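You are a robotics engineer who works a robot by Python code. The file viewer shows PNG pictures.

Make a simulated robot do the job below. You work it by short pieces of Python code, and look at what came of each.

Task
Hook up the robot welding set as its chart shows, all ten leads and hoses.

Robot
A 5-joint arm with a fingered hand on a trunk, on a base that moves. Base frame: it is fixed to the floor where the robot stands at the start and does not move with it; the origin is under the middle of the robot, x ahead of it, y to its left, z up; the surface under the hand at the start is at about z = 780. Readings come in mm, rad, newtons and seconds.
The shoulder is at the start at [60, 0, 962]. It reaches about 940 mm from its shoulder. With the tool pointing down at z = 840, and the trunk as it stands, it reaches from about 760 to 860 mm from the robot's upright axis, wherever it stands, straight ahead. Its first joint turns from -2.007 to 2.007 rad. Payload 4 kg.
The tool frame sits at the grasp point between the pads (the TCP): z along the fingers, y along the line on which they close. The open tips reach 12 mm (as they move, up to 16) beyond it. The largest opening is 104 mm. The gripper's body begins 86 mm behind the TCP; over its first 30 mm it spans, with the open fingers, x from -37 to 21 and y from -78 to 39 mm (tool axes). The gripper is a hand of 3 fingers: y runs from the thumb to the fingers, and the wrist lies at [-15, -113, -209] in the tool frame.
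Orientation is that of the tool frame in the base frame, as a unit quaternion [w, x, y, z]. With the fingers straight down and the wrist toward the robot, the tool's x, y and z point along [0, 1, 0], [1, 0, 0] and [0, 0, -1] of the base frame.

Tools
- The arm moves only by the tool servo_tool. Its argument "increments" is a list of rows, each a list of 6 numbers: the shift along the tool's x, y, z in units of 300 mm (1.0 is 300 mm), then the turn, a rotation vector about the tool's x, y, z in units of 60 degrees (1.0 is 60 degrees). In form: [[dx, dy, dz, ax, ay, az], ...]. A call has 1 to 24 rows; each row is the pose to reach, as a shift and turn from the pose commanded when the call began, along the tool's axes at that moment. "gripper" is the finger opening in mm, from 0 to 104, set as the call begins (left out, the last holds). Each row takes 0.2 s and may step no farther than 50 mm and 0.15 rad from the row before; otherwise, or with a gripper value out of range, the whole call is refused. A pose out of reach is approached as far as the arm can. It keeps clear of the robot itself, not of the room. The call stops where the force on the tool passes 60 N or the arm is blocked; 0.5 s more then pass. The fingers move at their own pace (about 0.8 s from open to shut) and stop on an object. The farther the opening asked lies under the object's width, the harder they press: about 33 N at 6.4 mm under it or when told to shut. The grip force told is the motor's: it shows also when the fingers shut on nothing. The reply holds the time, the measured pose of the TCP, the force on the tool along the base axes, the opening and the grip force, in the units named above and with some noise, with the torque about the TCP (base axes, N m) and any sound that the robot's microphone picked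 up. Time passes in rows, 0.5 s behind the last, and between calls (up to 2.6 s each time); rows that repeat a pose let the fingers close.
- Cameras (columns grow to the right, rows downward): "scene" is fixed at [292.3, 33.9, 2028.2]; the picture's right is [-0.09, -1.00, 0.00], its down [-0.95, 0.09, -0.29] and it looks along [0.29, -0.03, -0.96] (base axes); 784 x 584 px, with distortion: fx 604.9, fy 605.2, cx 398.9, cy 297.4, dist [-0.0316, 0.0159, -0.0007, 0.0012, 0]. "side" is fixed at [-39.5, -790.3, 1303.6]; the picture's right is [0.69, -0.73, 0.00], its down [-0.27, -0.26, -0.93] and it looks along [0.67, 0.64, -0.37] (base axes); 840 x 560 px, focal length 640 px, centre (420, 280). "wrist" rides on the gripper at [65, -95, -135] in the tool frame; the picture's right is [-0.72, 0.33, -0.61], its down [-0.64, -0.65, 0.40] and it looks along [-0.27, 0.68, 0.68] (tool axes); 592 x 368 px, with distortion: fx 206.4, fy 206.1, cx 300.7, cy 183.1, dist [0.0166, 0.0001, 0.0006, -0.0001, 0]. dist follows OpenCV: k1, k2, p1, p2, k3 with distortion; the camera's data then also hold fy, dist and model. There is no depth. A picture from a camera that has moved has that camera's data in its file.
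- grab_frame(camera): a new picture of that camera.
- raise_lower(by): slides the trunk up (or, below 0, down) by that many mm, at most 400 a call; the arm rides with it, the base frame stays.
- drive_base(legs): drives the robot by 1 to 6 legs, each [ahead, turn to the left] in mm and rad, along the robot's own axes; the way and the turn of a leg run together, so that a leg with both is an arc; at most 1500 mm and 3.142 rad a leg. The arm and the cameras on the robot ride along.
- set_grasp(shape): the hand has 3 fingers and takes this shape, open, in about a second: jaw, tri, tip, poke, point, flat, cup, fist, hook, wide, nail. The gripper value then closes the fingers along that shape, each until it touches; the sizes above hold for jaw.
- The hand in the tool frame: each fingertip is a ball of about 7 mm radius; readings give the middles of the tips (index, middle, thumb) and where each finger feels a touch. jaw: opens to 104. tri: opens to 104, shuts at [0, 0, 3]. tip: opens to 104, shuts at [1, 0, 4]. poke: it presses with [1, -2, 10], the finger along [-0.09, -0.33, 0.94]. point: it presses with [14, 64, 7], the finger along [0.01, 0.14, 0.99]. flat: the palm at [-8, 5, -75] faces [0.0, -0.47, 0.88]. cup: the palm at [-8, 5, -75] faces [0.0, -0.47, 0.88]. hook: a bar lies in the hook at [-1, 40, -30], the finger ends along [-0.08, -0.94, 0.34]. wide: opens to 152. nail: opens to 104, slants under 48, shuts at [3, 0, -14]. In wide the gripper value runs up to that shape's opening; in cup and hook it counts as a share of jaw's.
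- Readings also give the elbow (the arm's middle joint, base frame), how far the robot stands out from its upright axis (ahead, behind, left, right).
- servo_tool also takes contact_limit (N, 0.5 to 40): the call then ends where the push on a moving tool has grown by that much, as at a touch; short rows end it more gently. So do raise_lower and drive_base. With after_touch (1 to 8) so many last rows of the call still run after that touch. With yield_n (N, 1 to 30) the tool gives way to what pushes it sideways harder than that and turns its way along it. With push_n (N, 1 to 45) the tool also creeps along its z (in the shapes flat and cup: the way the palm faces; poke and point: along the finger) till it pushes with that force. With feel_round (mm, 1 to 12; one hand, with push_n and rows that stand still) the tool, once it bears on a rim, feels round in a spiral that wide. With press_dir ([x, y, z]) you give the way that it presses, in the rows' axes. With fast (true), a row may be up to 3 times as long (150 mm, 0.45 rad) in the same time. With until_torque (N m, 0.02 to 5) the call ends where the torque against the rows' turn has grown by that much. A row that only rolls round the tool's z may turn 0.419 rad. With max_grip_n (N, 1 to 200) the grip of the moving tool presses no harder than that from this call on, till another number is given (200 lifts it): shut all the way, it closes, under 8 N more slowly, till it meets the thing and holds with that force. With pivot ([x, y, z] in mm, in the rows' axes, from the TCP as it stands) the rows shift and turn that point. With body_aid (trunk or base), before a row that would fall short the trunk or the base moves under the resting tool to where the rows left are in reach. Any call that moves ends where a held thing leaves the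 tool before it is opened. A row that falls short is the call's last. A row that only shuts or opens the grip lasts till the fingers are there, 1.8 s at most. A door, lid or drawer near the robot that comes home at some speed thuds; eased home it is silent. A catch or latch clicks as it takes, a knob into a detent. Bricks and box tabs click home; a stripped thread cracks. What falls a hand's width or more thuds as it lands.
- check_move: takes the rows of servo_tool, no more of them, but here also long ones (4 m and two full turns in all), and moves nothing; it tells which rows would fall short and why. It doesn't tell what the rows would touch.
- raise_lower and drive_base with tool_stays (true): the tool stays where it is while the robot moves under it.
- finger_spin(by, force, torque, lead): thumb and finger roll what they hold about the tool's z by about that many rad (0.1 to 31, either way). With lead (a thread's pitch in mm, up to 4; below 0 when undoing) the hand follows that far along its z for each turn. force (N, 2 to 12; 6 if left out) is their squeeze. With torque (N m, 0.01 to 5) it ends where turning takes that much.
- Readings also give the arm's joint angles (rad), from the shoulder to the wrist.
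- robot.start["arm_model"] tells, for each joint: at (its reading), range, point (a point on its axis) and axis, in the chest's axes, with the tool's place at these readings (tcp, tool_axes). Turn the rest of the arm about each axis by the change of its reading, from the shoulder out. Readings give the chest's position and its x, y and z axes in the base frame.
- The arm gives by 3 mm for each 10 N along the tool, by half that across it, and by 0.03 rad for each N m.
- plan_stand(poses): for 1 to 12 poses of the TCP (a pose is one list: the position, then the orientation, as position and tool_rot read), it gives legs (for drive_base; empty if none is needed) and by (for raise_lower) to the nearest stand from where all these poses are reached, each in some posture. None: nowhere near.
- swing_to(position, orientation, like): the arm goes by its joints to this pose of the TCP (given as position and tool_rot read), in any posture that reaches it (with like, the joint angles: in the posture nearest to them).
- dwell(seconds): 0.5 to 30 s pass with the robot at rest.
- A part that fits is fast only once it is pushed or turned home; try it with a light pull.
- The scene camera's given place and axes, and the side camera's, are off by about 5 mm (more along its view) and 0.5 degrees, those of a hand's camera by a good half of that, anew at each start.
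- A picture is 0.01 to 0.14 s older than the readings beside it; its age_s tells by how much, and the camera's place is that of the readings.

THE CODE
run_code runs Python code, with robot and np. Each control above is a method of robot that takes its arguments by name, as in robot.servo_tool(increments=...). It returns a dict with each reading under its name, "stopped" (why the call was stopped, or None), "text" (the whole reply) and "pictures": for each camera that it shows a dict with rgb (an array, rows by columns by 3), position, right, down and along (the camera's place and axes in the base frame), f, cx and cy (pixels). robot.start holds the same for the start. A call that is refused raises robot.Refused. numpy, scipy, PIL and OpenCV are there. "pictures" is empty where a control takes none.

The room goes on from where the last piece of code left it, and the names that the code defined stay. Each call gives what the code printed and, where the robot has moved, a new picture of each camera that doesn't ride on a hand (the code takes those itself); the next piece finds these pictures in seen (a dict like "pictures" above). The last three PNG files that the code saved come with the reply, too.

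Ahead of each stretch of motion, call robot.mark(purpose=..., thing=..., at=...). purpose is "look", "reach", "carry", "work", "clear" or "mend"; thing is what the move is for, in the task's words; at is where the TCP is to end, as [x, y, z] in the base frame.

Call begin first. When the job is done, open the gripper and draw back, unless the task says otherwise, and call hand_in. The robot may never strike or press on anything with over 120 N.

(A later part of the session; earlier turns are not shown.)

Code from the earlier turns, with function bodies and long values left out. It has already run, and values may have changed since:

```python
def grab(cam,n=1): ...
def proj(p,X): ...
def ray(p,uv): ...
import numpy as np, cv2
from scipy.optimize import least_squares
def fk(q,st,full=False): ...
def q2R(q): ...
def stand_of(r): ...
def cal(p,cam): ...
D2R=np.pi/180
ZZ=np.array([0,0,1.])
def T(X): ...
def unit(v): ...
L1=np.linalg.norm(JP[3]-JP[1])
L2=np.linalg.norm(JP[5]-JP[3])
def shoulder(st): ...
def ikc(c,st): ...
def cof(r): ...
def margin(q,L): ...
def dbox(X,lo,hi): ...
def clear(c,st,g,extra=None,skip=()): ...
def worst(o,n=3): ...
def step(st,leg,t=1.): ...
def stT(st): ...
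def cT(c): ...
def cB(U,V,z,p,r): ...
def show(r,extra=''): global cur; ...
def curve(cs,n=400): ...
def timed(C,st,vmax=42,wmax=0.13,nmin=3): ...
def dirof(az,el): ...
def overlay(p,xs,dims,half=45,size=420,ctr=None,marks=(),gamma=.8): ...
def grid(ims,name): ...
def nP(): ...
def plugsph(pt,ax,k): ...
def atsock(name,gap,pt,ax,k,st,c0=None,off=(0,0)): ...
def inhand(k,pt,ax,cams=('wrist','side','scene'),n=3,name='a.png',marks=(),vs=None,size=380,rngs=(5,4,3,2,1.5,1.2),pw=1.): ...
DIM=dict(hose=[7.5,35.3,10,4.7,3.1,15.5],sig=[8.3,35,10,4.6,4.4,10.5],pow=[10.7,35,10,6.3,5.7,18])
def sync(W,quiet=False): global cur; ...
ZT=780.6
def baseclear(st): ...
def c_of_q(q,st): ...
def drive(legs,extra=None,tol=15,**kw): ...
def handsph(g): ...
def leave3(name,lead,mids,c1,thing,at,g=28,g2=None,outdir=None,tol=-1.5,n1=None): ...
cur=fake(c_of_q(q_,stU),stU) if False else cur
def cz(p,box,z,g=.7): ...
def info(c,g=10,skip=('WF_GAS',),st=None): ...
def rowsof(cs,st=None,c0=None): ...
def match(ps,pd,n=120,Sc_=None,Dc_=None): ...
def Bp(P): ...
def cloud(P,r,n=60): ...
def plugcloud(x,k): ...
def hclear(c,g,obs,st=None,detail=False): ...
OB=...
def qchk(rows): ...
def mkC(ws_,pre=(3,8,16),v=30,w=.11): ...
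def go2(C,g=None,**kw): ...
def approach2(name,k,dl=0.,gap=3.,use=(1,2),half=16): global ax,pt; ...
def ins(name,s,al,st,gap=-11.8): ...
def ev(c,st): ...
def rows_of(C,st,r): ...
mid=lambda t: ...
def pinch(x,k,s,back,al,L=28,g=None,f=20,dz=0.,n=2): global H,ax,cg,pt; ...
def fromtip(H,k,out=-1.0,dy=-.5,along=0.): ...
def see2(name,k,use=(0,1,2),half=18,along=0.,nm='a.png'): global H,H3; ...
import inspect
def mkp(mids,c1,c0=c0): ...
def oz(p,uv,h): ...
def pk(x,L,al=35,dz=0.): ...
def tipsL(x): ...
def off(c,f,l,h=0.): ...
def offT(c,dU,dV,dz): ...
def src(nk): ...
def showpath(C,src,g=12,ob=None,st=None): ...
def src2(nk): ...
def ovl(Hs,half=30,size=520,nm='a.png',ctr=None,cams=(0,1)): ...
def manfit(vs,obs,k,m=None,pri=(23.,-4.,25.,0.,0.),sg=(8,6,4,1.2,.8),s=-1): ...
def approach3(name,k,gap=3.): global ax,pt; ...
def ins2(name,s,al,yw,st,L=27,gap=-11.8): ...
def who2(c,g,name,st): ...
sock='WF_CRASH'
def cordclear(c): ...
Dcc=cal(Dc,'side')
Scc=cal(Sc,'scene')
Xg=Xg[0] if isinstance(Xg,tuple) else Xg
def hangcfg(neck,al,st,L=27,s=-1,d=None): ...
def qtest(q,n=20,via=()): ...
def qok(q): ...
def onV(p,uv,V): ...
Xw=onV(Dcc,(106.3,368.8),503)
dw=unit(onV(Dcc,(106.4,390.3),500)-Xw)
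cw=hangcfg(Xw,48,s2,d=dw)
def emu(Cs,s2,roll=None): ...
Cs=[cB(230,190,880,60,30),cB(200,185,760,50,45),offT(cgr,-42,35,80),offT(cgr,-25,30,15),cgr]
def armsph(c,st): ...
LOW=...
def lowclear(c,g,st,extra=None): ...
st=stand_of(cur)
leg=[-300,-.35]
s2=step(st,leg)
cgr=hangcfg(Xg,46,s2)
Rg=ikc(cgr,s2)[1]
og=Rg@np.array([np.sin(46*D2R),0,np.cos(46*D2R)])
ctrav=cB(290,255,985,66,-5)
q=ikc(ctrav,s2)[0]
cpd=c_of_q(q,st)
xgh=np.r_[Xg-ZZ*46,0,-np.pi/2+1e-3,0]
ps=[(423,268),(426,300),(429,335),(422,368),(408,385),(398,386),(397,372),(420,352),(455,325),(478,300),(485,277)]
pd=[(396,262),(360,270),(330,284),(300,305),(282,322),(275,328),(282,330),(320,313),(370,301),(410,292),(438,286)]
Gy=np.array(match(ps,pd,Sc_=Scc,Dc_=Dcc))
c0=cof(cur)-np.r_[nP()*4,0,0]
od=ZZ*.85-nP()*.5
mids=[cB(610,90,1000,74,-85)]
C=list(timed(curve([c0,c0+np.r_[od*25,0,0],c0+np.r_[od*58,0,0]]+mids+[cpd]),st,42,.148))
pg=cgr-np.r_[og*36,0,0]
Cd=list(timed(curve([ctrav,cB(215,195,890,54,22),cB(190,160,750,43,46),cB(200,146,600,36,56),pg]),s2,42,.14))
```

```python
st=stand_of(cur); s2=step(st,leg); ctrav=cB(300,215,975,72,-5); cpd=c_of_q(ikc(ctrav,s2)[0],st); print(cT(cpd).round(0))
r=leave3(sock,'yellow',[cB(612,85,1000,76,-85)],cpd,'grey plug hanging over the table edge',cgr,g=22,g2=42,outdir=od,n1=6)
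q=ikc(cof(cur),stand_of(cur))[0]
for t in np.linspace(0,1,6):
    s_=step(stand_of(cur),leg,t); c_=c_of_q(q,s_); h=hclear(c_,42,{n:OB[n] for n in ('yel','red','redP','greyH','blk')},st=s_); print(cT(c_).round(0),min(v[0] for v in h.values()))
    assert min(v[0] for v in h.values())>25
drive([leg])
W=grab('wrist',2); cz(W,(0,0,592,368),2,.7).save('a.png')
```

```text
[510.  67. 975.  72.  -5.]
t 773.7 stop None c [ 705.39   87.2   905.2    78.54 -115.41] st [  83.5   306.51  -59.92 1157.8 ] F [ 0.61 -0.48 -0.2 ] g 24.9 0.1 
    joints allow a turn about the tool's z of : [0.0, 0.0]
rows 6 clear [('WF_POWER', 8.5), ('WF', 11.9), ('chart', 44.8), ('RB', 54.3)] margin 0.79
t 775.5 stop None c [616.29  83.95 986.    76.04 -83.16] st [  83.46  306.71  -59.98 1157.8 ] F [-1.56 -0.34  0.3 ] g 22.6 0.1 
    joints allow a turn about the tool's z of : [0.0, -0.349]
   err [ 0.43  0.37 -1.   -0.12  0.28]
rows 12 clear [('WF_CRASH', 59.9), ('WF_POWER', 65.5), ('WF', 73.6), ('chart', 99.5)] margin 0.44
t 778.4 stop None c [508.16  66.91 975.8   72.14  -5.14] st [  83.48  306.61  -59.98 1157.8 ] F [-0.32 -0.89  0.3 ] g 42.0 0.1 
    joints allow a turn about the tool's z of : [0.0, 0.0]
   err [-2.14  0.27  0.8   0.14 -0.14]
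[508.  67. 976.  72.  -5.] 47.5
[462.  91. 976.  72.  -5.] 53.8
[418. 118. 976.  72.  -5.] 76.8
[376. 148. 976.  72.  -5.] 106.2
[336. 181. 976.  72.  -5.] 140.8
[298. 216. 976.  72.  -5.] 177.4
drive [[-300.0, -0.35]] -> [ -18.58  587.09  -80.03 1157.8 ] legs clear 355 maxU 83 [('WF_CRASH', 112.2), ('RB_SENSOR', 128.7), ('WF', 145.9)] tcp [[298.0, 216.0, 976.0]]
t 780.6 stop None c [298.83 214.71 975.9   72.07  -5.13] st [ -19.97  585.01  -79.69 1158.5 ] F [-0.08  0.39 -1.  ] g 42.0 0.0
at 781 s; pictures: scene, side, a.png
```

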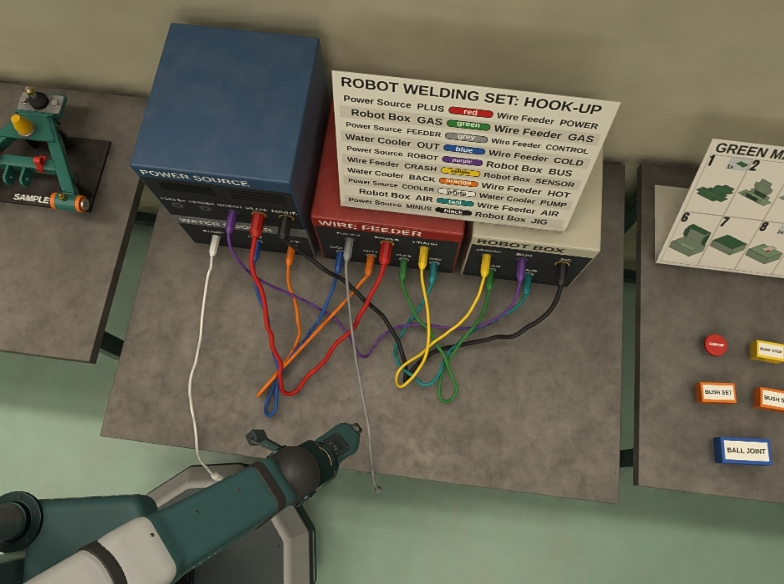

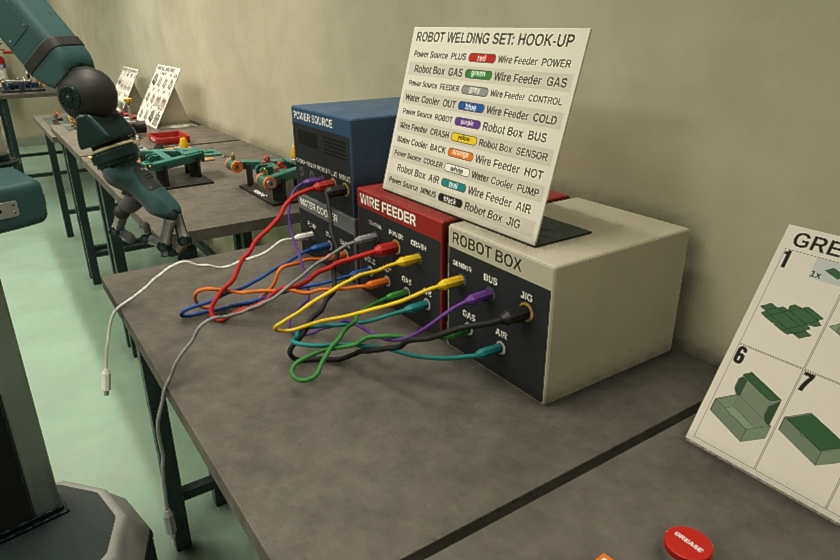

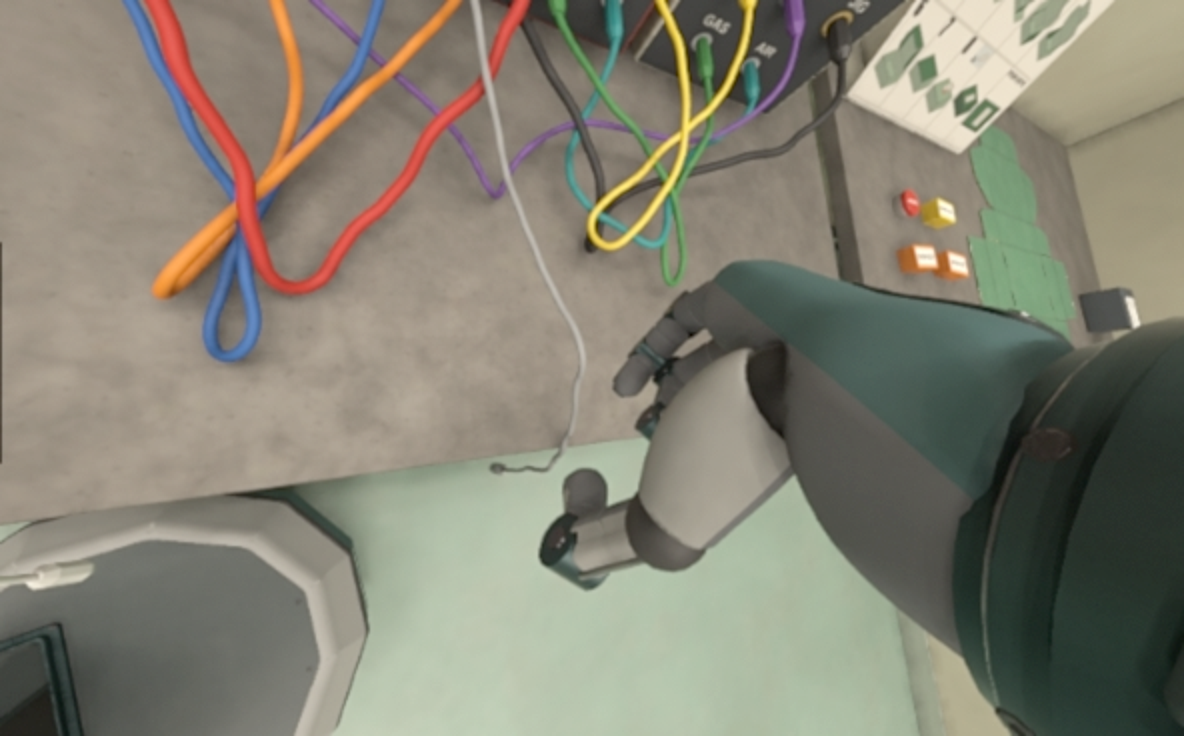

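```python
Dc=grab('side',8); Dcc=cal(Dc,'side'); Sc=grab('scene',8); Scc=cal(Sc,'scene'); Sc_w=Sc; Dc_w=Dc
grid([[cz(Dc,(140,490,200,550),8,.7),cz(Sc,(358,468,398,508),12,.7),cz(Sc,(195,455,235,495),12,.7)]],'a.png')
st=stand_of(cur); c0=cof(cur)
cgr=hangcfg(Xg,46,st); Rg=ikc(cgr,st)[1]; og=Rg@np.array([np.sin(46*D2R),0,np.cos(46*D2R)]); pg=cgr-np.r_[og*36,0,0]
Cd=list(timed(curve([c0,cB(225,165,890,64,20),cB(195,142,750,48,45),cB(202,142,600,37,56),pg]),st,42,.14)); print(len(Cd))
w=[(lowclear(c,42,st)['top'][0],min(v[0] for v in hclear(c,42,{n:OB[n] for n in ('greyH','greyP')}).values()),margin(*ikc(c,st)[::2])) for c in Cd]; w=np.array(w); print(w.min(0))
t=qchk(rowsof(Cd)); print(t)
assert t.startswith('every') and w[:,0].min()>40 and w[:,1].min()>20
robot.mark(purpose='reach',thing='grey plug hanging over the table edge',at=cgr[:3].tolist())
go2(Cd,g=42)
W=grab('wrist',5); Dc=grab('side',8); Sc=grab('scene',8); vs=[(W,'wrist'),(Dc,'side'),(Sc,'scene')]; vv=[cal(*v) for v in vs]
grid([[overlay(p,[xgh],[DIM['sig']],half=50,size=520,ctr=Xg-ZZ*25,gamma=.7) for p in vv],[overlay(p,[],[],half=50,size=520,ctr=Xg-ZZ*25,gamma=.7) for p in vv]],'b.png')
```

```text
17
[71.   30.1   0.24]
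every row is in reach
t 784.4 stop None c [217.43 138.35 533.3   35.12  58.15] st [ -19.87  584.52  -79.69 1158.5 ] F [ 0.06 -0.29 -0.1 ] g 42.0 0.0 
    joints allow a turn about the tool's z of : [0.0, 0.0]
at 784 s; pictures: scene, side, a.png, b.png
```

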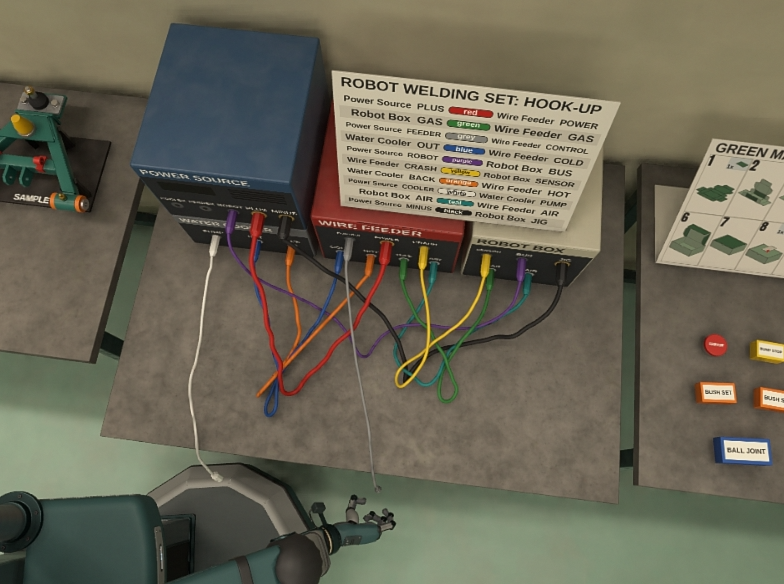

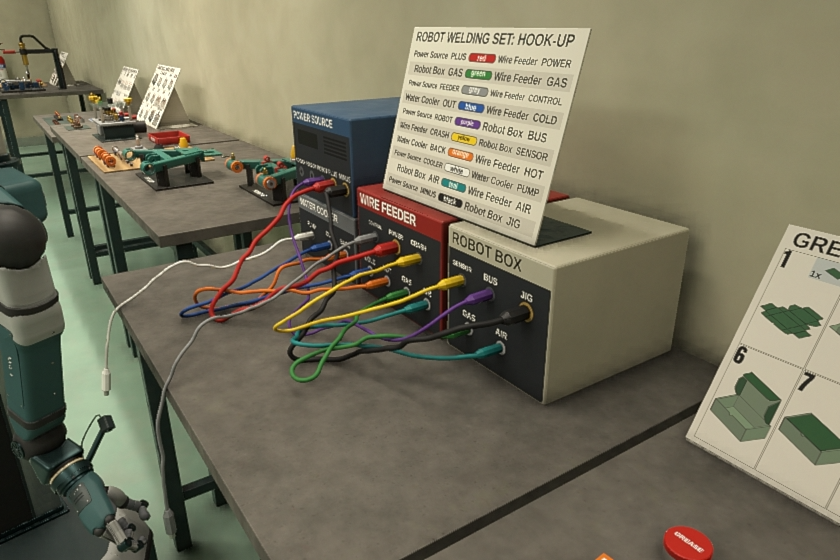

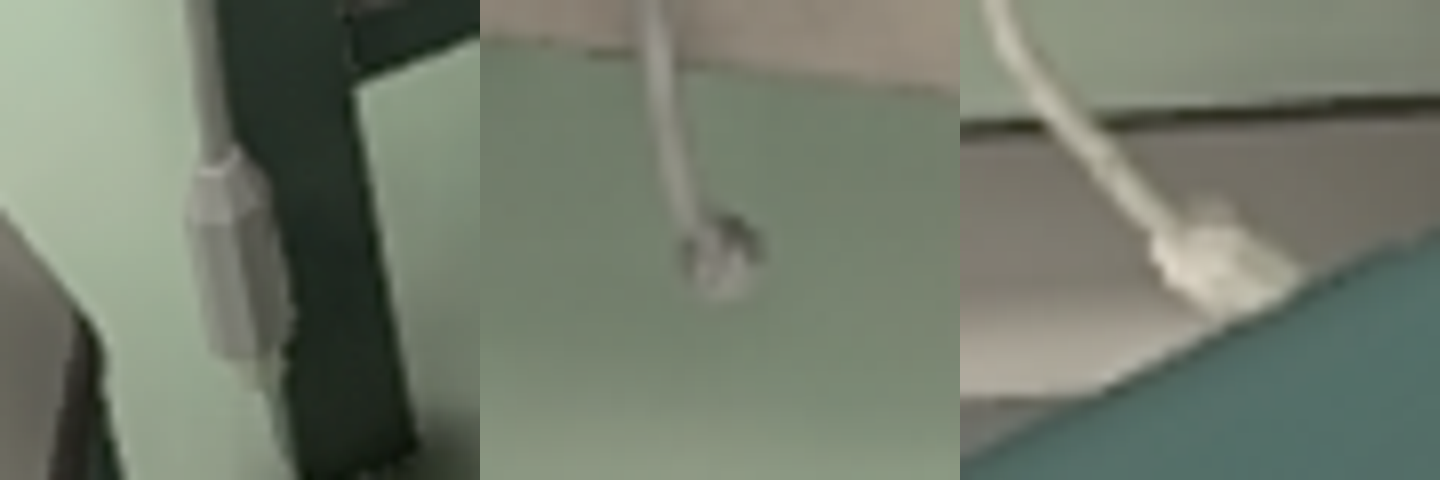

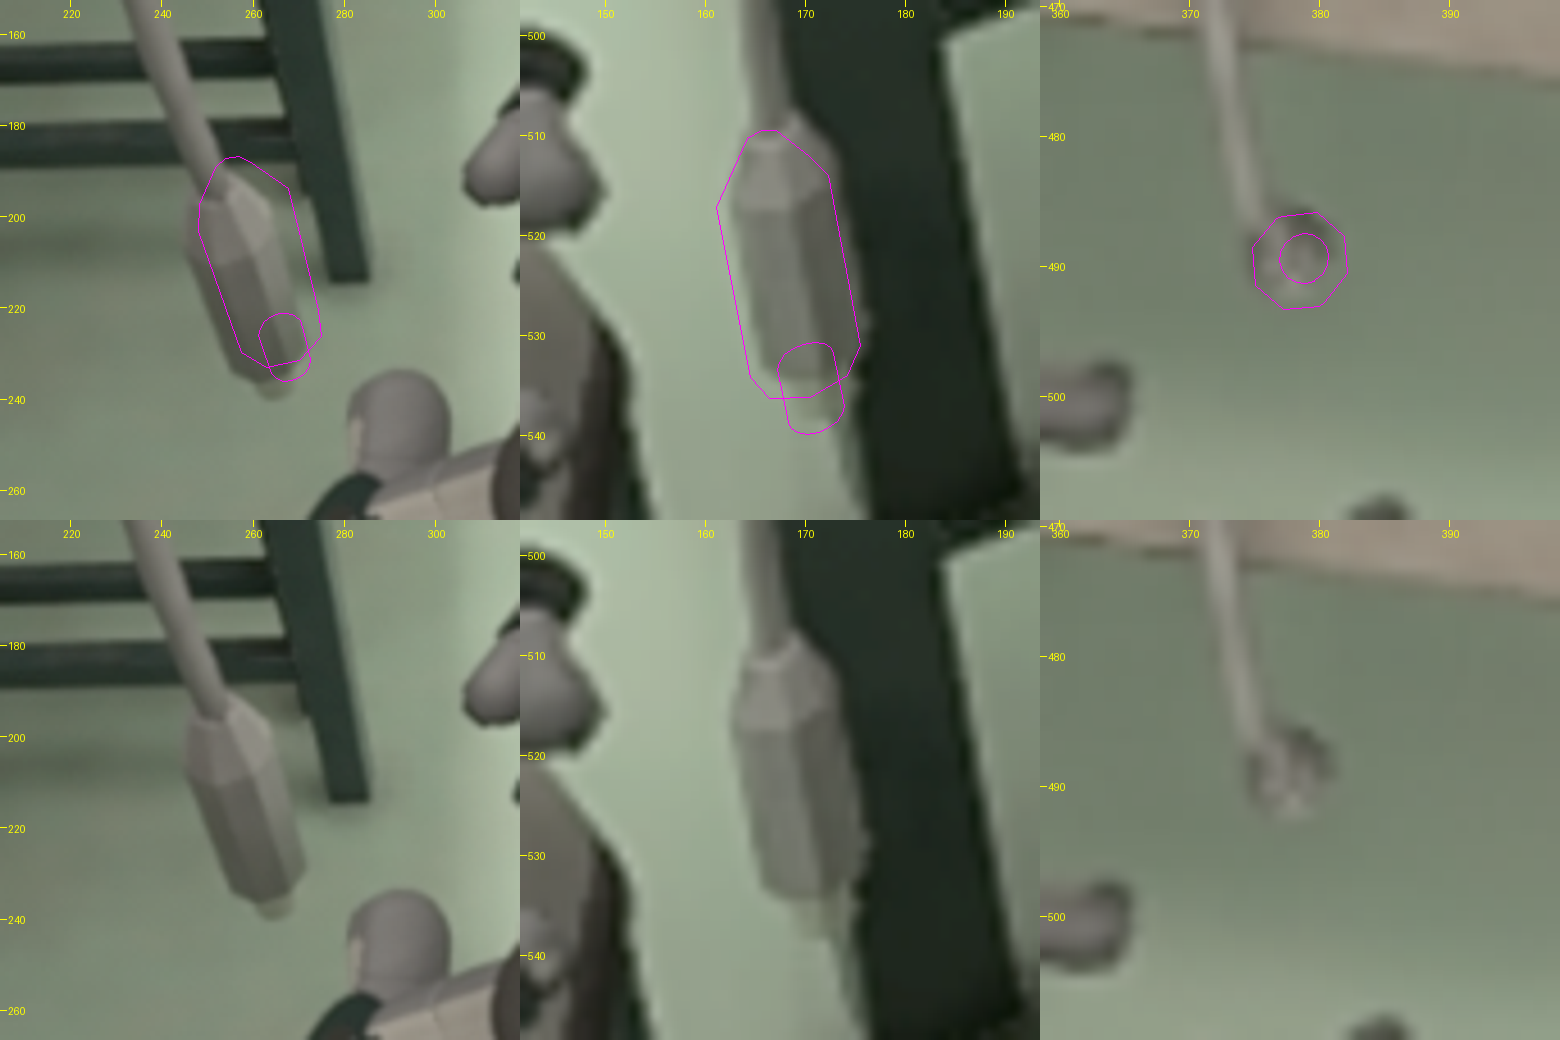

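```python
def freefit(vs,obs,k,x0,wv=(1,1,1),offs=None,sdir=.3):
    vv=[cal(p,c) for p,c in vs]; d0=dirof(x0[3],x0[4]); e1=unit(np.cross(d0,[1,0,0.])); e2=np.cross(d0,e1)
    def res(p):
        F=x0[:3]+p[:3]; A=unit(d0+e1*p[3]+e2*p[4]); r=[]
        for o in obs:
            v=vv[o[0]]; w=wv[o[0]]*(o[3] if len(o)>3 else 1.); dF=p[5+3*(o[0]-1):8+3*(o[0]-1)] if o[0]>0 else 0
            if o[1]=='edge':
                d=ray(v,o[2])[1]; n=unit(np.cross(d,A)); dist=abs((F+dF-np.array(v['position']))@n)
                sc=v['f']/np.linalg.norm(F-np.array(v['position'])); r.append((dist-DIM[k][0]*.99)*sc*w/.5)
            else:
                X=F+dF+A*{'neck':-(DIM[k][1]+DIM[k][2]),'tip':DIM[k][5],'face':0,'mid':-20}[o[1]]; r+=list((np.ravel(proj(v,X))-o[2])*w/.5)
        return np.r_[r,p[:3]/10,p[3:5]/sdir,p[5:]/1.5]
    o=least_squares(res,np.zeros(11)); p=o.x; A=unit(d0+e1*p[3]+e2*p[4]); sd=np.sqrt(np.diag(np.linalg.inv(o.jac.T@o.jac)))
    print('face',T(x0[:3]+p[:3]).round(1),'dir',T(A).round(3),'sd',sd[:3].round(1),'cam offs',T(p[5:8]).round(1),T(p[8:]).round(1),'res',(o.fun[:-11]*.5).round(1))
    return np.r_[x0[:3]+p[:3],np.arctan2(A[1],A[0]),np.arcsin(A[2]),0]
sync(W,True)
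obsv=[(0,'neck',(252.5,194.5)),(0,'tip',(264.3,236.8),.6),(0,'edge',(245.5,205)),(0,'edge',(254.7,233)),(0,'edge',(263.6,199.5)),(0,'edge',(271.8,228)),
      (1,'neck',(166.8,509.8)),(1,'edge',(162.3,517)),(1,'edge',(165.7,533)),(1,'edge',(173.6,513.5)),(1,'edge',(176.6,530)),(1,'tip',(171.6,536.5),.5),(2,'mid',(377.6,489))]
xg2=freefit(vs,obsv,'sig',xgh)
R=q2R(cur['tool_rot']);P=np.array(cur['position']); tips=[P+R@np.array(t) for t in cur['fingertips']]
grid([[overlay(p,[xg2],[DIM['sig']],half=60,size=620,ctr=Xg-ZZ*25-og*18,marks=tips,gamma=.7) for p in vv[:2]],[overlay(vv[2],[xg2],[DIM['sig']],half=60,size=620,ctr=Xg-ZZ*25-og*18,marks=tips,gamma=.7)]*2],'b.png')
```

```text
face [248.9 137.7 515.6] dir [ 0.01  0.01 -1.  ] sd [0.3 0.9 1. ] cam offs [-0.2  0.4  0.6] [-1.  -0.5  0. ] res [-0.1 -0.1  0.5  0.  -0.6 -0.1 -0.7  0.2 -0.   0.   0.4  0.4  0.6  0.3  0.4  0.2 -0.1 -0.3]
at 784 s; pictures: b.png
```

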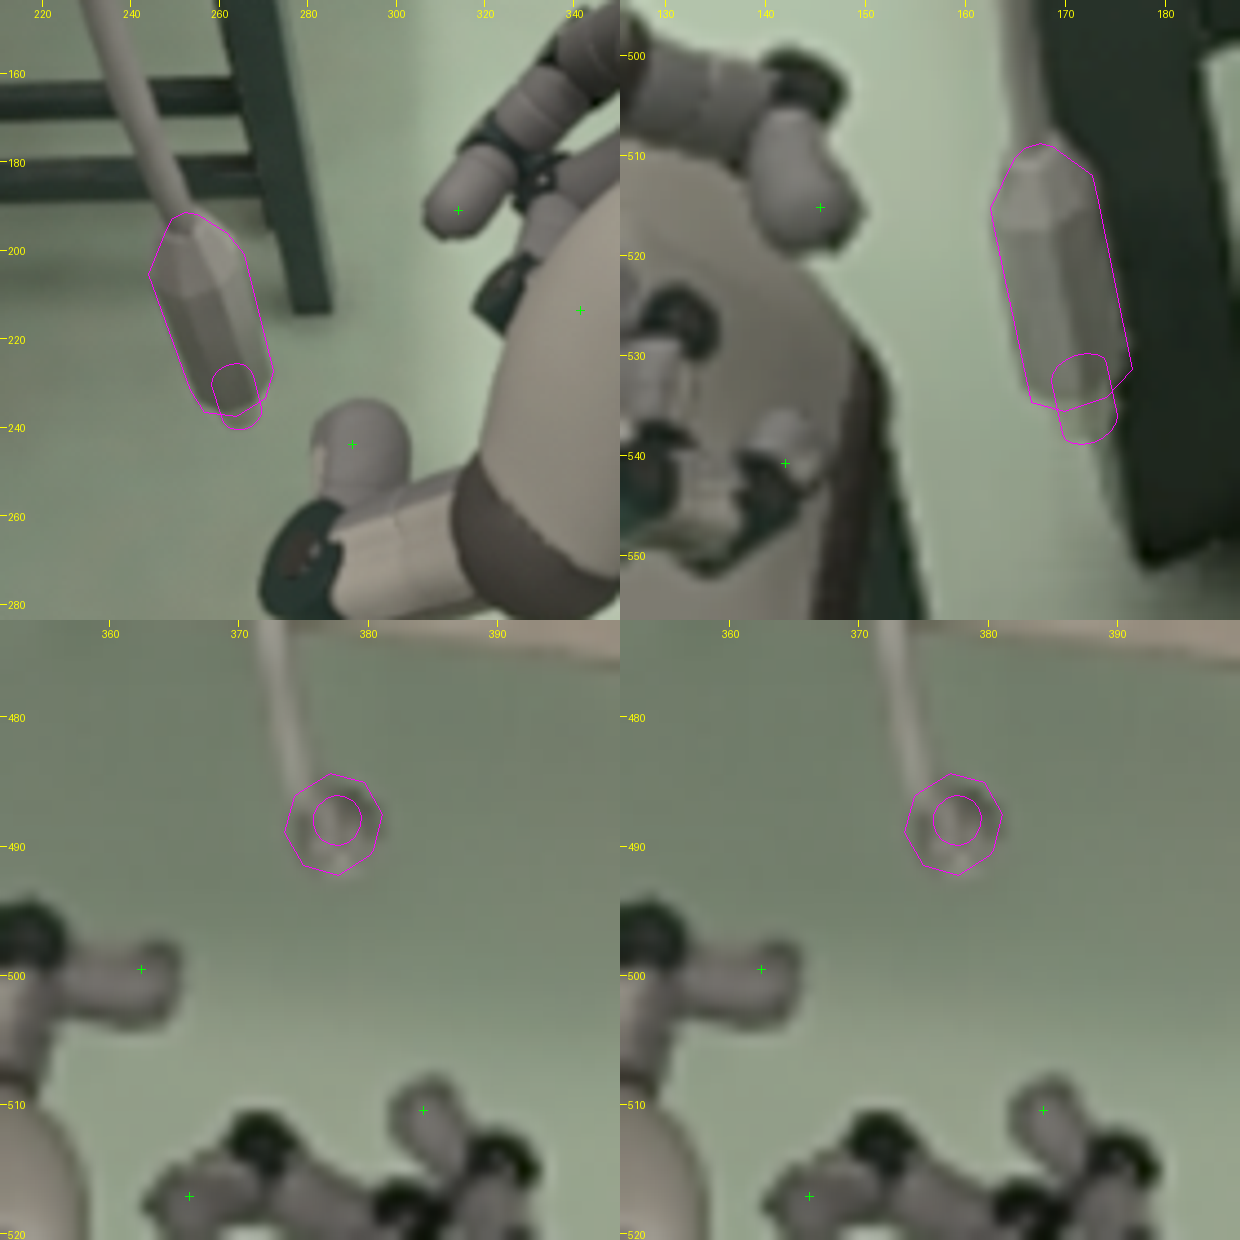

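```python
st=stand_of(cur); c0=cof(cur); dg=dirof(xg2[3],xg2[4]); Xg=xg2[:3]-dg*46
PM=np.array([2.6,-1.8,-14.4])
cgr=hangcfg(Xg,45,st,L=27.5,d=dg); print(cT(cgr).round(1))
ts=(.12,.38,.68,.9,1); C=[]
for t in ts:
    c=c0+(cgr-c0)*min(1,t*1.8); c[:3]-=og*(og@(cgr-c0)[:3])*(min(1,t*1.8)-t); C.append(c)
go2(C,g=33)
def seehang(x,nm='b.png',half=45):
    global W,Dc,Sc,vs,vv
    W=grab('wrist',5); sync(W,True); Dc=grab('side',8); Sc=grab('scene',8); vs=[(W,'wrist'),(Dc,'side'),(Sc,'scene')]; vv=[cal(*v) for v in vs]
    R=q2R(cur['tool_rot']);P=np.array(cur['position']); tips=[P+R@np.array(t) for t in cur['fingertips']]; ctr=x[:3]-dirof(x[3],x[4])*22
    grid([[overlay(p,[x],[DIM['sig']],half=half,size=520,ctr=ctr,marks=tips,gamma=.7) for p in vv],[overlay(p,[],[],half=half,size=520,ctr=ctr,gamma=.7) for p in vv]],nm)
    a=R.T@dirof(x[3],x[4]); f=R.T@(x[:3]-P); L=(f-PM)@a; e=f-a*L-PM; o=unit(np.array([0,0,1.])-a*a[2]); print('axis',a.round(3),'L %.1f out %.1f y %.1f'%(L,e@o,e[1]),cur['fingertips']); return f,a
f_,a_=seehang(xg2)
```

```text
[256.4 133.8 531.1  34.5  59.8]
t 785.9 stop None c [256.23 133.37 533.    34.24  59.48] st [ -19.76  584.03  -79.69 1159.9 ] F [-0.44  0.62 -0.5 ] g 32.9 0.1 
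    joints allow a turn about the tool's z of : [0.0, 0.0]
axis [-0.71 -0.01  0.71] L 28.3 out 0.4 y 1.1 [[1.9, 23.6, -13.8], [-9.2, -4.5, -46.8], [2.1, -24.1, -15.5]]
at 786 s; pictures: scene, side, b.png
```

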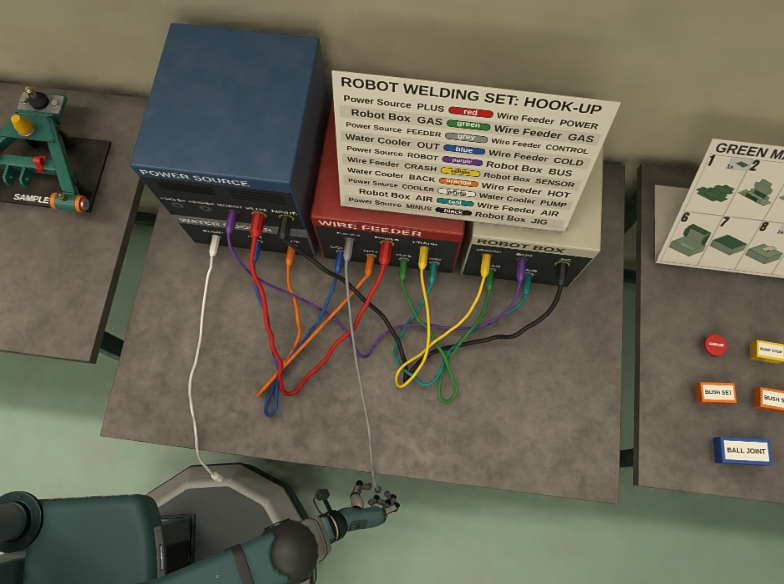

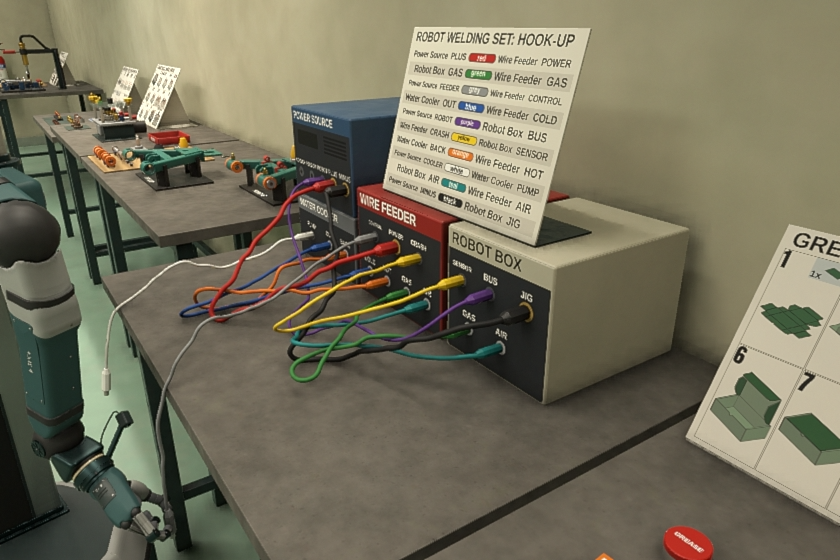

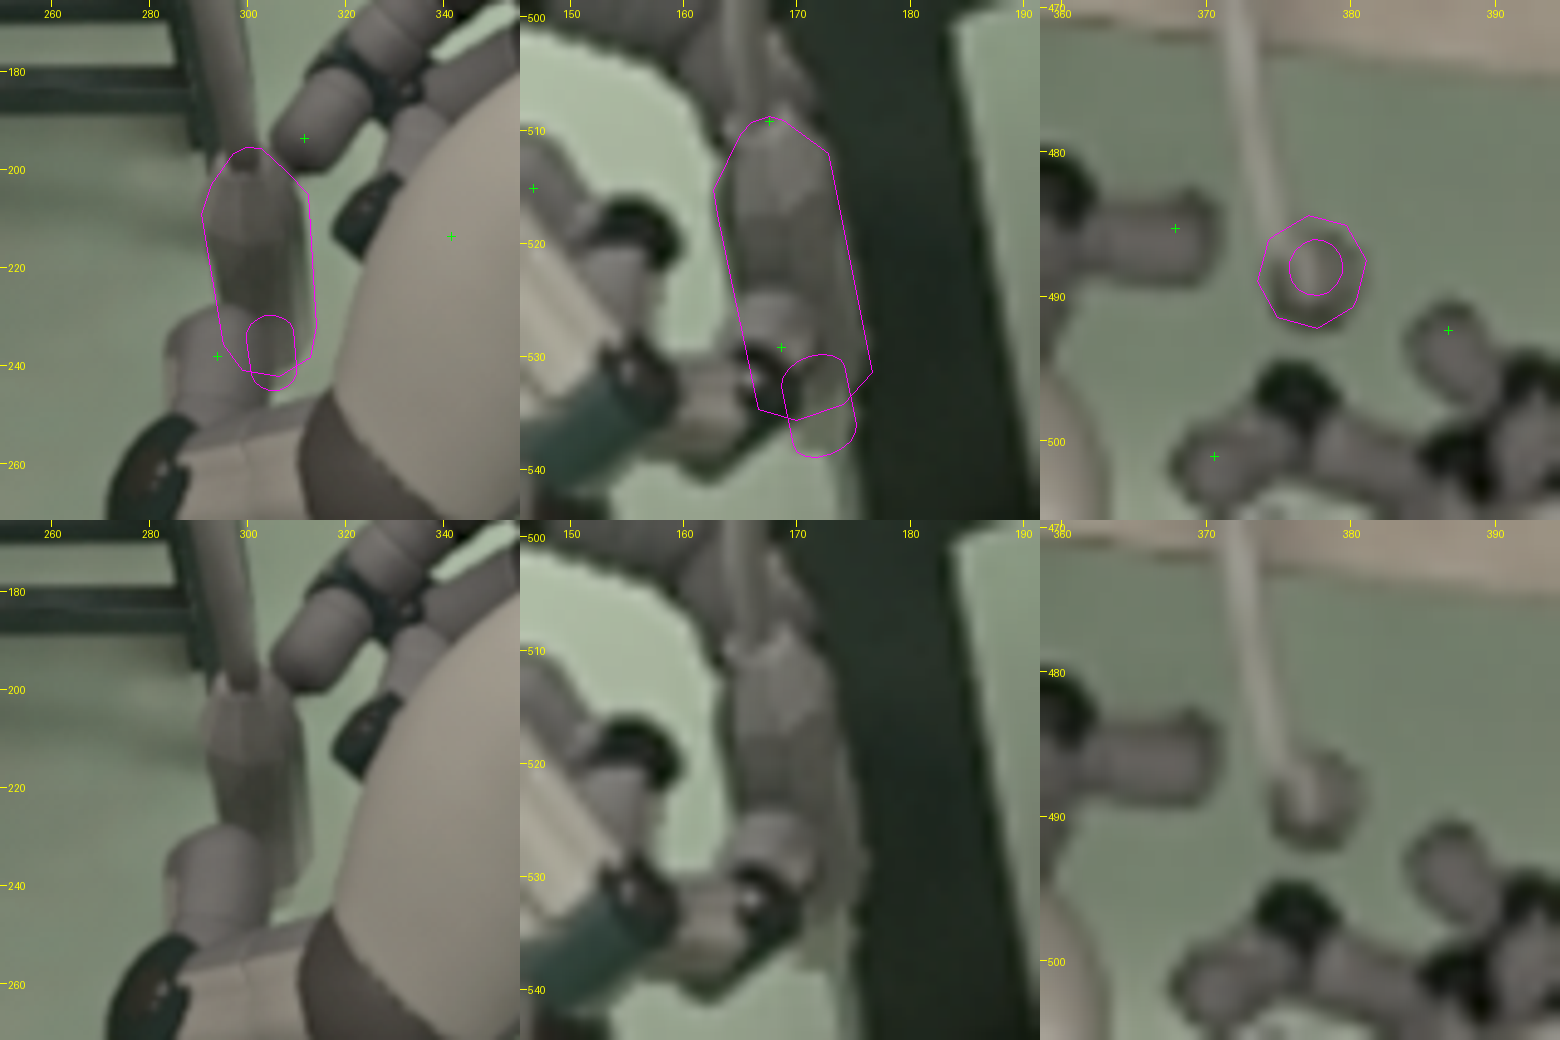

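```python
show(robot.servo_tool(increments=[[0]*6]*4,gripper=0,max_grip_n=24)); print(cur['fingertips'])
pt,ax=f_.copy(),a_.copy(); t_=np.array(cur['fingertips']); pt[1]+=(t_[0,1]+t_[2,1])/2-(pt-ax*28)[1]
H=inhand('sig',pt,ax,cams=('wrist','side','scene'),size=500)
```

```text
t 787.9 stop None c [256.19 133.57 532.9   34.24  59.48] st [ -19.76  584.03  -79.69 1159.9 ] F [-0.44  0.62 -0.1 ] g 8.8 23.9 
    mean force : [-0.02, 0.11, 0.19]
    touch : [[0.1, 7.8, -7.3], None, [2.1, -8.8, -10.4]]
    joints allow a turn about the tool's z of : [0.0, 0.0]
[[2.6, 11.9, -12.6], [-8.9, -3.5, -55.0], [2.9, -13.5, -15.6]]
  fit face [249.71 138.03 518.18] az 65.1 el -89.8 roll -126 n [31, 47, 7] med 0.54 sd [0.21 0.39 0.35] [13.93  0.66] 
  in hand [-14.7   -1.29   4.57] [-0.712, 0.0, 0.702] offset y,out [-0.41  1.09] L 25.5
at 788 s; pictures: scene, side, a.png
```

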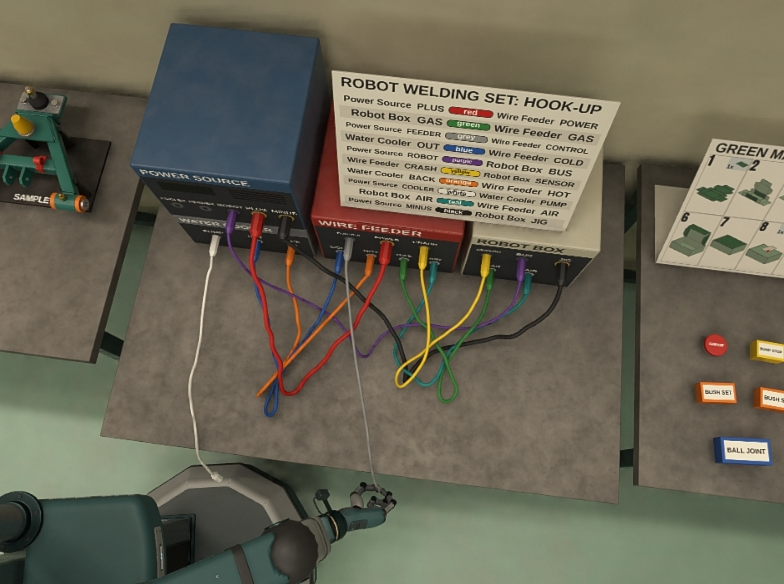

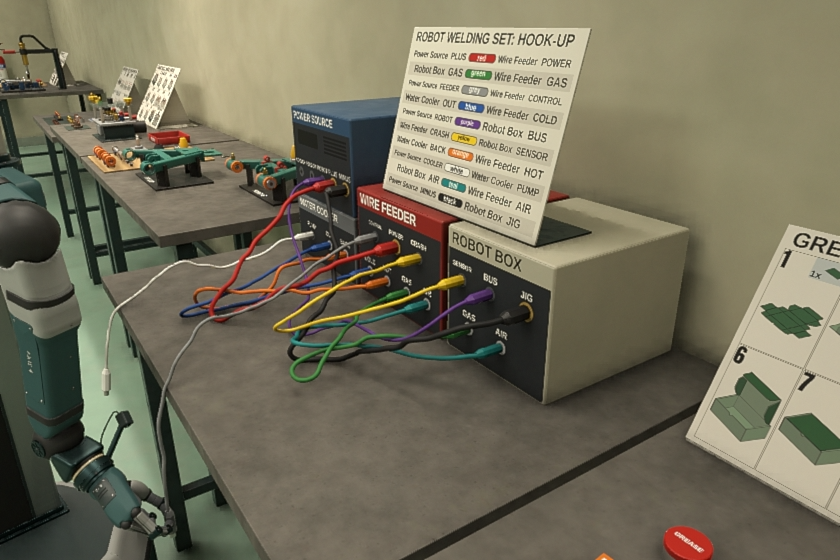

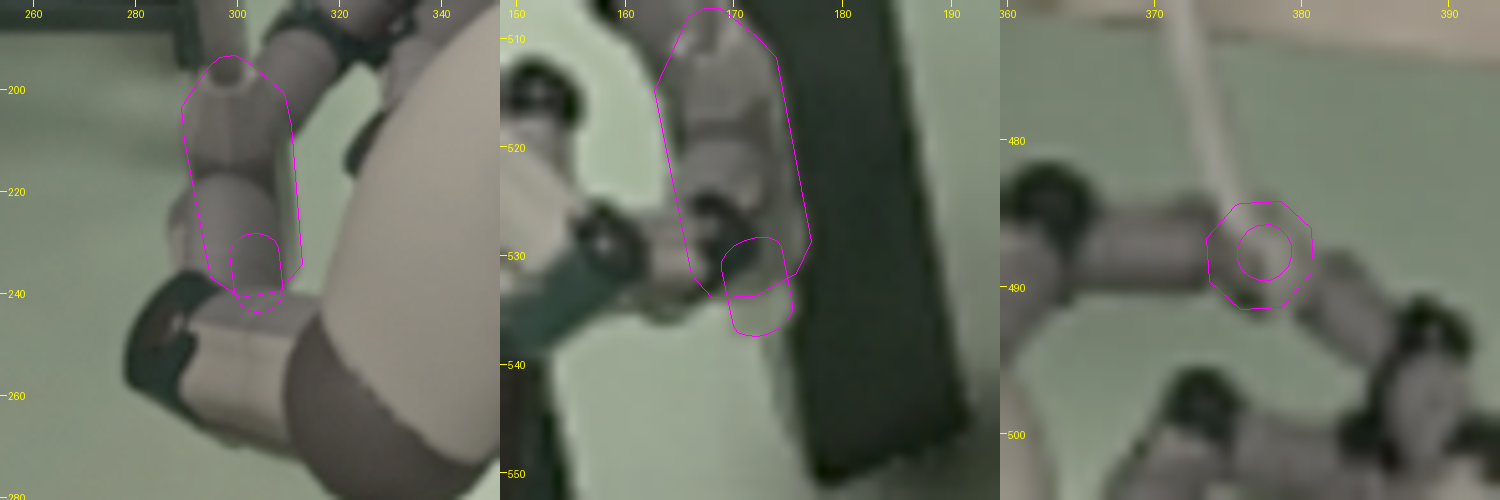

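```python
pt,ax=H[0]+H[1]*1.2,H[1]; st=stand_of(cur); c0=cof(cur); sock='PS_FEEDER'; k='sig'
c_ref=ins(sock,-1,43,st)
cse=atsock(sock,-DIM[k][5],pt,ax,k,st,c0=c_ref); cpre=atsock(sock,18,pt,ax,k,st,c0=c_ref)
print(info(cse,10,(sock,)),info(cpre,10,(sock,)))
cp2=atsock(sock,55,pt,ax,k,st,c0=c_ref); cp2[2]+=30; cp2[4]+=.12
ws=[cB(228,135,575,38,58),cB(180,128,690,52,52),cB(175,130,830,70,36),cB(235,170,970,80,8),cB(355,290,1085,82,-35),cB(500,440,1085,68,-80),cp2,cpre]
C=list(timed(curve([c0]+ws),st,40,.14)); print(len(C))
ex=plugsph(pt,ax,k)
for c in C[::2]+[C[-1]]:
    q,R,re=ikc(c,st)[:3]; d=T(R@ax); h=hclear(c,10,{n:OB[n] for n in ('redP','red','wht')})
    print(cT(c).round(0),'re %.0f m %.2f'%(re,margin(q,re)),'psi %.0f el %.0f'%(np.degrees(np.arctan2(d[1],d[0]))%360,np.degrees(np.arcsin(d[2]))),lowclear(c,10,st,ex)['top'],min(v[0] for v in h.values()),worst(clear(c,st,10,extra=ex)[0],2))
print(qchk(rowsof(C)))
```

```text
(array([ 708.8,  516. ,  980. ,   55.9, -117.6]), 're 583 m 0.52', [('PS', 13.2), ('PS_ROBOT', 26.1), ('PS_PLUS', 71.2)]) (array([ 679. ,  516.1,  980. ,   55.9, -117.4]), 're 553 m 0.52', [('PS_ROBOT', 26.1), ('PS', 43.0), ('PS_PLUS', 71.2)])
39
[248. 134. 546.  35.  59.] re 549 m 0.83 psi 131 el -89 (55, 45) 203.8 [('table', -261.1), ('tips', -230.0)]
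[215. 133. 608.  42.  56.] re 479 m 0.72 psi 133 el -82 (61, 45) 209.6 [('table', -197.9), ('tips', -167.7)]
[188. 129. 682.  51.  52.] re 417 m 0.49 psi 133 el -72 (88, 16) 240.0 [('table', -122.6), ('tips', -94.5)]
[178. 129. 759.  61.  44.] re 384 m 0.37 psi 138 el -61 (92, 16) 277.9 [('table', -42.4), ('tips', -17.7)]
[184. 136. 836.  70.  34.] re 383 m 0.37 psi 148 el -52 (110, 52) 283.4 [('table', 37.2), ('tips', 57.8)]
[204. 149. 898.  75.  22.] re 396 m 0.42 psi 161 el -46 (136, 6) 287.8 [('table', 101.3), ('tips', 118.9)]
[228. 168. 946.  78.  12.] re 410 m 0.47 psi 176 el -42 (167, 6) 289.5 [('table', 150.6), ('tips', 166.1)]
[254. 191. 983.  80.   2.] re 422 m 0.51 psi 191 el -39 (194, 50) 274.1 [('table', 188.8), ('tips', 202.9)]
[ 281.  216. 1013.   81.   -8.] re 432 m 0.54 psi 206 el -37 (221, 50) 258.5 [('table', 220.2), ('tips', 233.1)]
[ 308.  243. 1039.   81.  -18.] re 442 m 0.58 psi 221 el -36 (246, 50) 247.6 [('table', 246.5), ('tips', 258.6)]
[ 336.  271. 1059.   81.  -28.] re 450 m 0.57 psi 237 el -34 (267, 50) 230.2 [('table', 267.0), ('tips', 278.3)]
[ 364.  300. 1073.   80.  -37.] re 456 m 0.55 psi 253 el -32 (282, 50) 210.0 [('PS_MINUS', 253.4), ('PS_PLUS', 267.3)]
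[ 394.  330. 1082.   78.  -47.] re 460 m 0.55 psi 270 el -30 (291, 50) 193.5 [('PS_MINUS', 231.8), ('PS_PLUS', 238.4)]
[ 425.  362. 1085.   75.  -57.] re 463 m 0.55 psi 286 el -27 (296, 50) 181.7 [('PS_MINUS', 208.1), ('PS_PLUS', 210.6)]
[ 458.  395. 1083.   72.  -67.] re 465 m 0.57 psi 301 el -23 (296, 50) 167.3 [('PS_PLUS', 183.8), ('PS_ROBOT', 188.5)]
[ 496.  428. 1077.   69.  -77.] re 471 m 0.61 psi 316 el -18 (288, 6) 151.8 [('PS_ROBOT', 155.6), ('PS_PLUS', 159.1)]
[ 540.  460. 1062.   65.  -88.] re 481 m 0.62 psi 330 el -12 (271, 6) 134.6 [('PS_ROBOT', 113.9), ('PS_PLUS', 117.9)]
[ 595.  490. 1035.   60. -100.] re 500 m 0.56 psi 343 el -6 (240, 6) 108.1 [('PS_ROBOT', 58.8), ('PS_PLUS', 86.0)]
[ 654.  513.  998.   56. -113.] re 533 m 0.52 psi 356 el -1 (199, 6) 88.1 [('PS_ROBOT', 37.3), ('PS', 40.5)]
[ 679.  516.  980.   56. -117.] re 553 m 0.52 psi 360 el -0 (179, 6) 81.4 [('PS', 15.8), ('PS_ROBOT', 26.1)]
[ 679.  516.  980.   56. -117.] re 553 m 0.52 psi 360 el -0 (179, 6) 81.4 [('PS', 15.8), ('PS_ROBOT', 26.1)]
every row is in reach
at 788 s; pictures: scene, side
```

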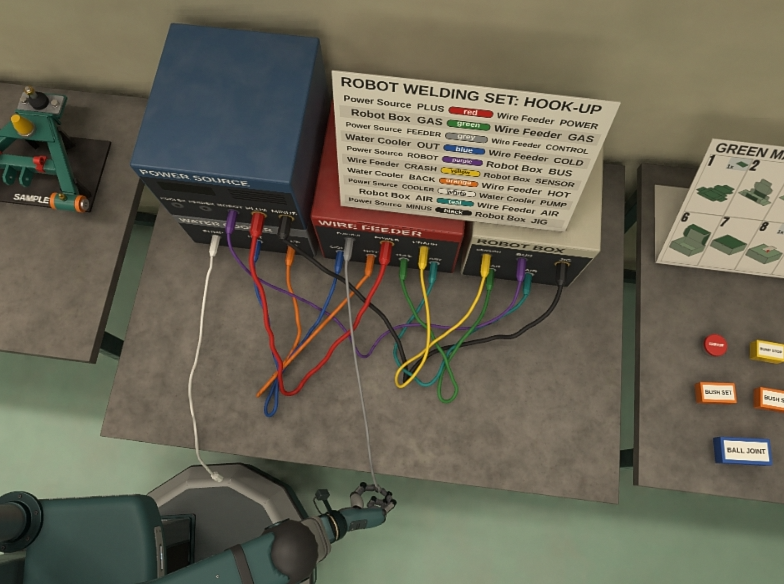

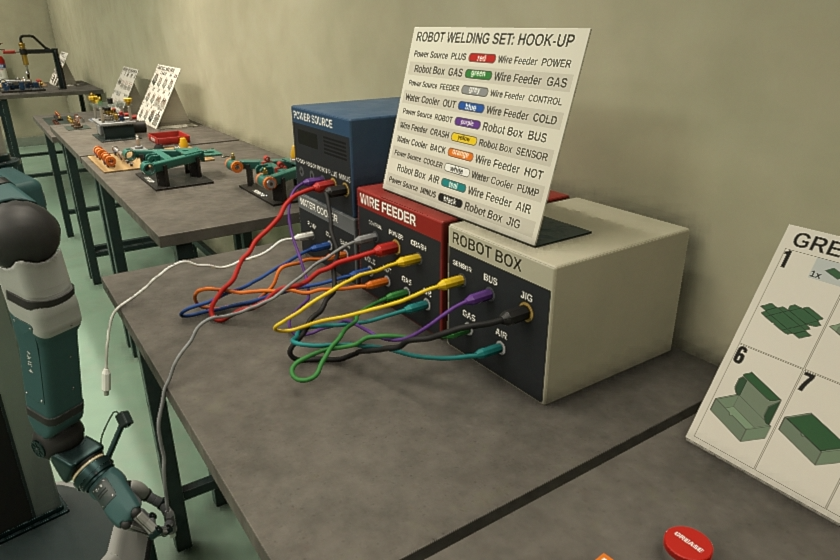

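```python
robot.mark(purpose='carry',thing='grey plug to Power Source FEEDER',at=cpre[:3].tolist())
go2(C[:20]); Crest=C[20:]
H=inhand('sig',pt,ax,cams=('wrist','side','scene'),size=460); print(cur['fingertips'])
```

```text
t 792.5 stop None c [ 319.79  256.23 1049.9    81.15  -23.05] st [ -19.76  584.03  -79.69 1159.9 ] F [ 0.22  0.87 -0.7 ] g 7.6 24.4 
    touch : [[1.0, 6.2, -8.6], None, [0.8, -9.3, -10.0]]
    joints allow a turn about the tool's z of : [0.0, 0.0]
  fit face [ 311.58  240.47 1049.13] az -125.2 el -26.6 roll -37 n [35, 37, 14] med 0.60 sd [0.19 0.21 0.2 ] [0.34 0.58] 
  in hand [-16.75  -2.25   3.57] [-0.817, -0.012, 0.577] offset y,out [-0.45  3.07] L 26.3
[[3.1, 11.2, -12.5], [-9.1, -2.1, -59.3], [2.9, -13.5, -15.6]]
at 793 s; pictures: scene, side, a.png
```

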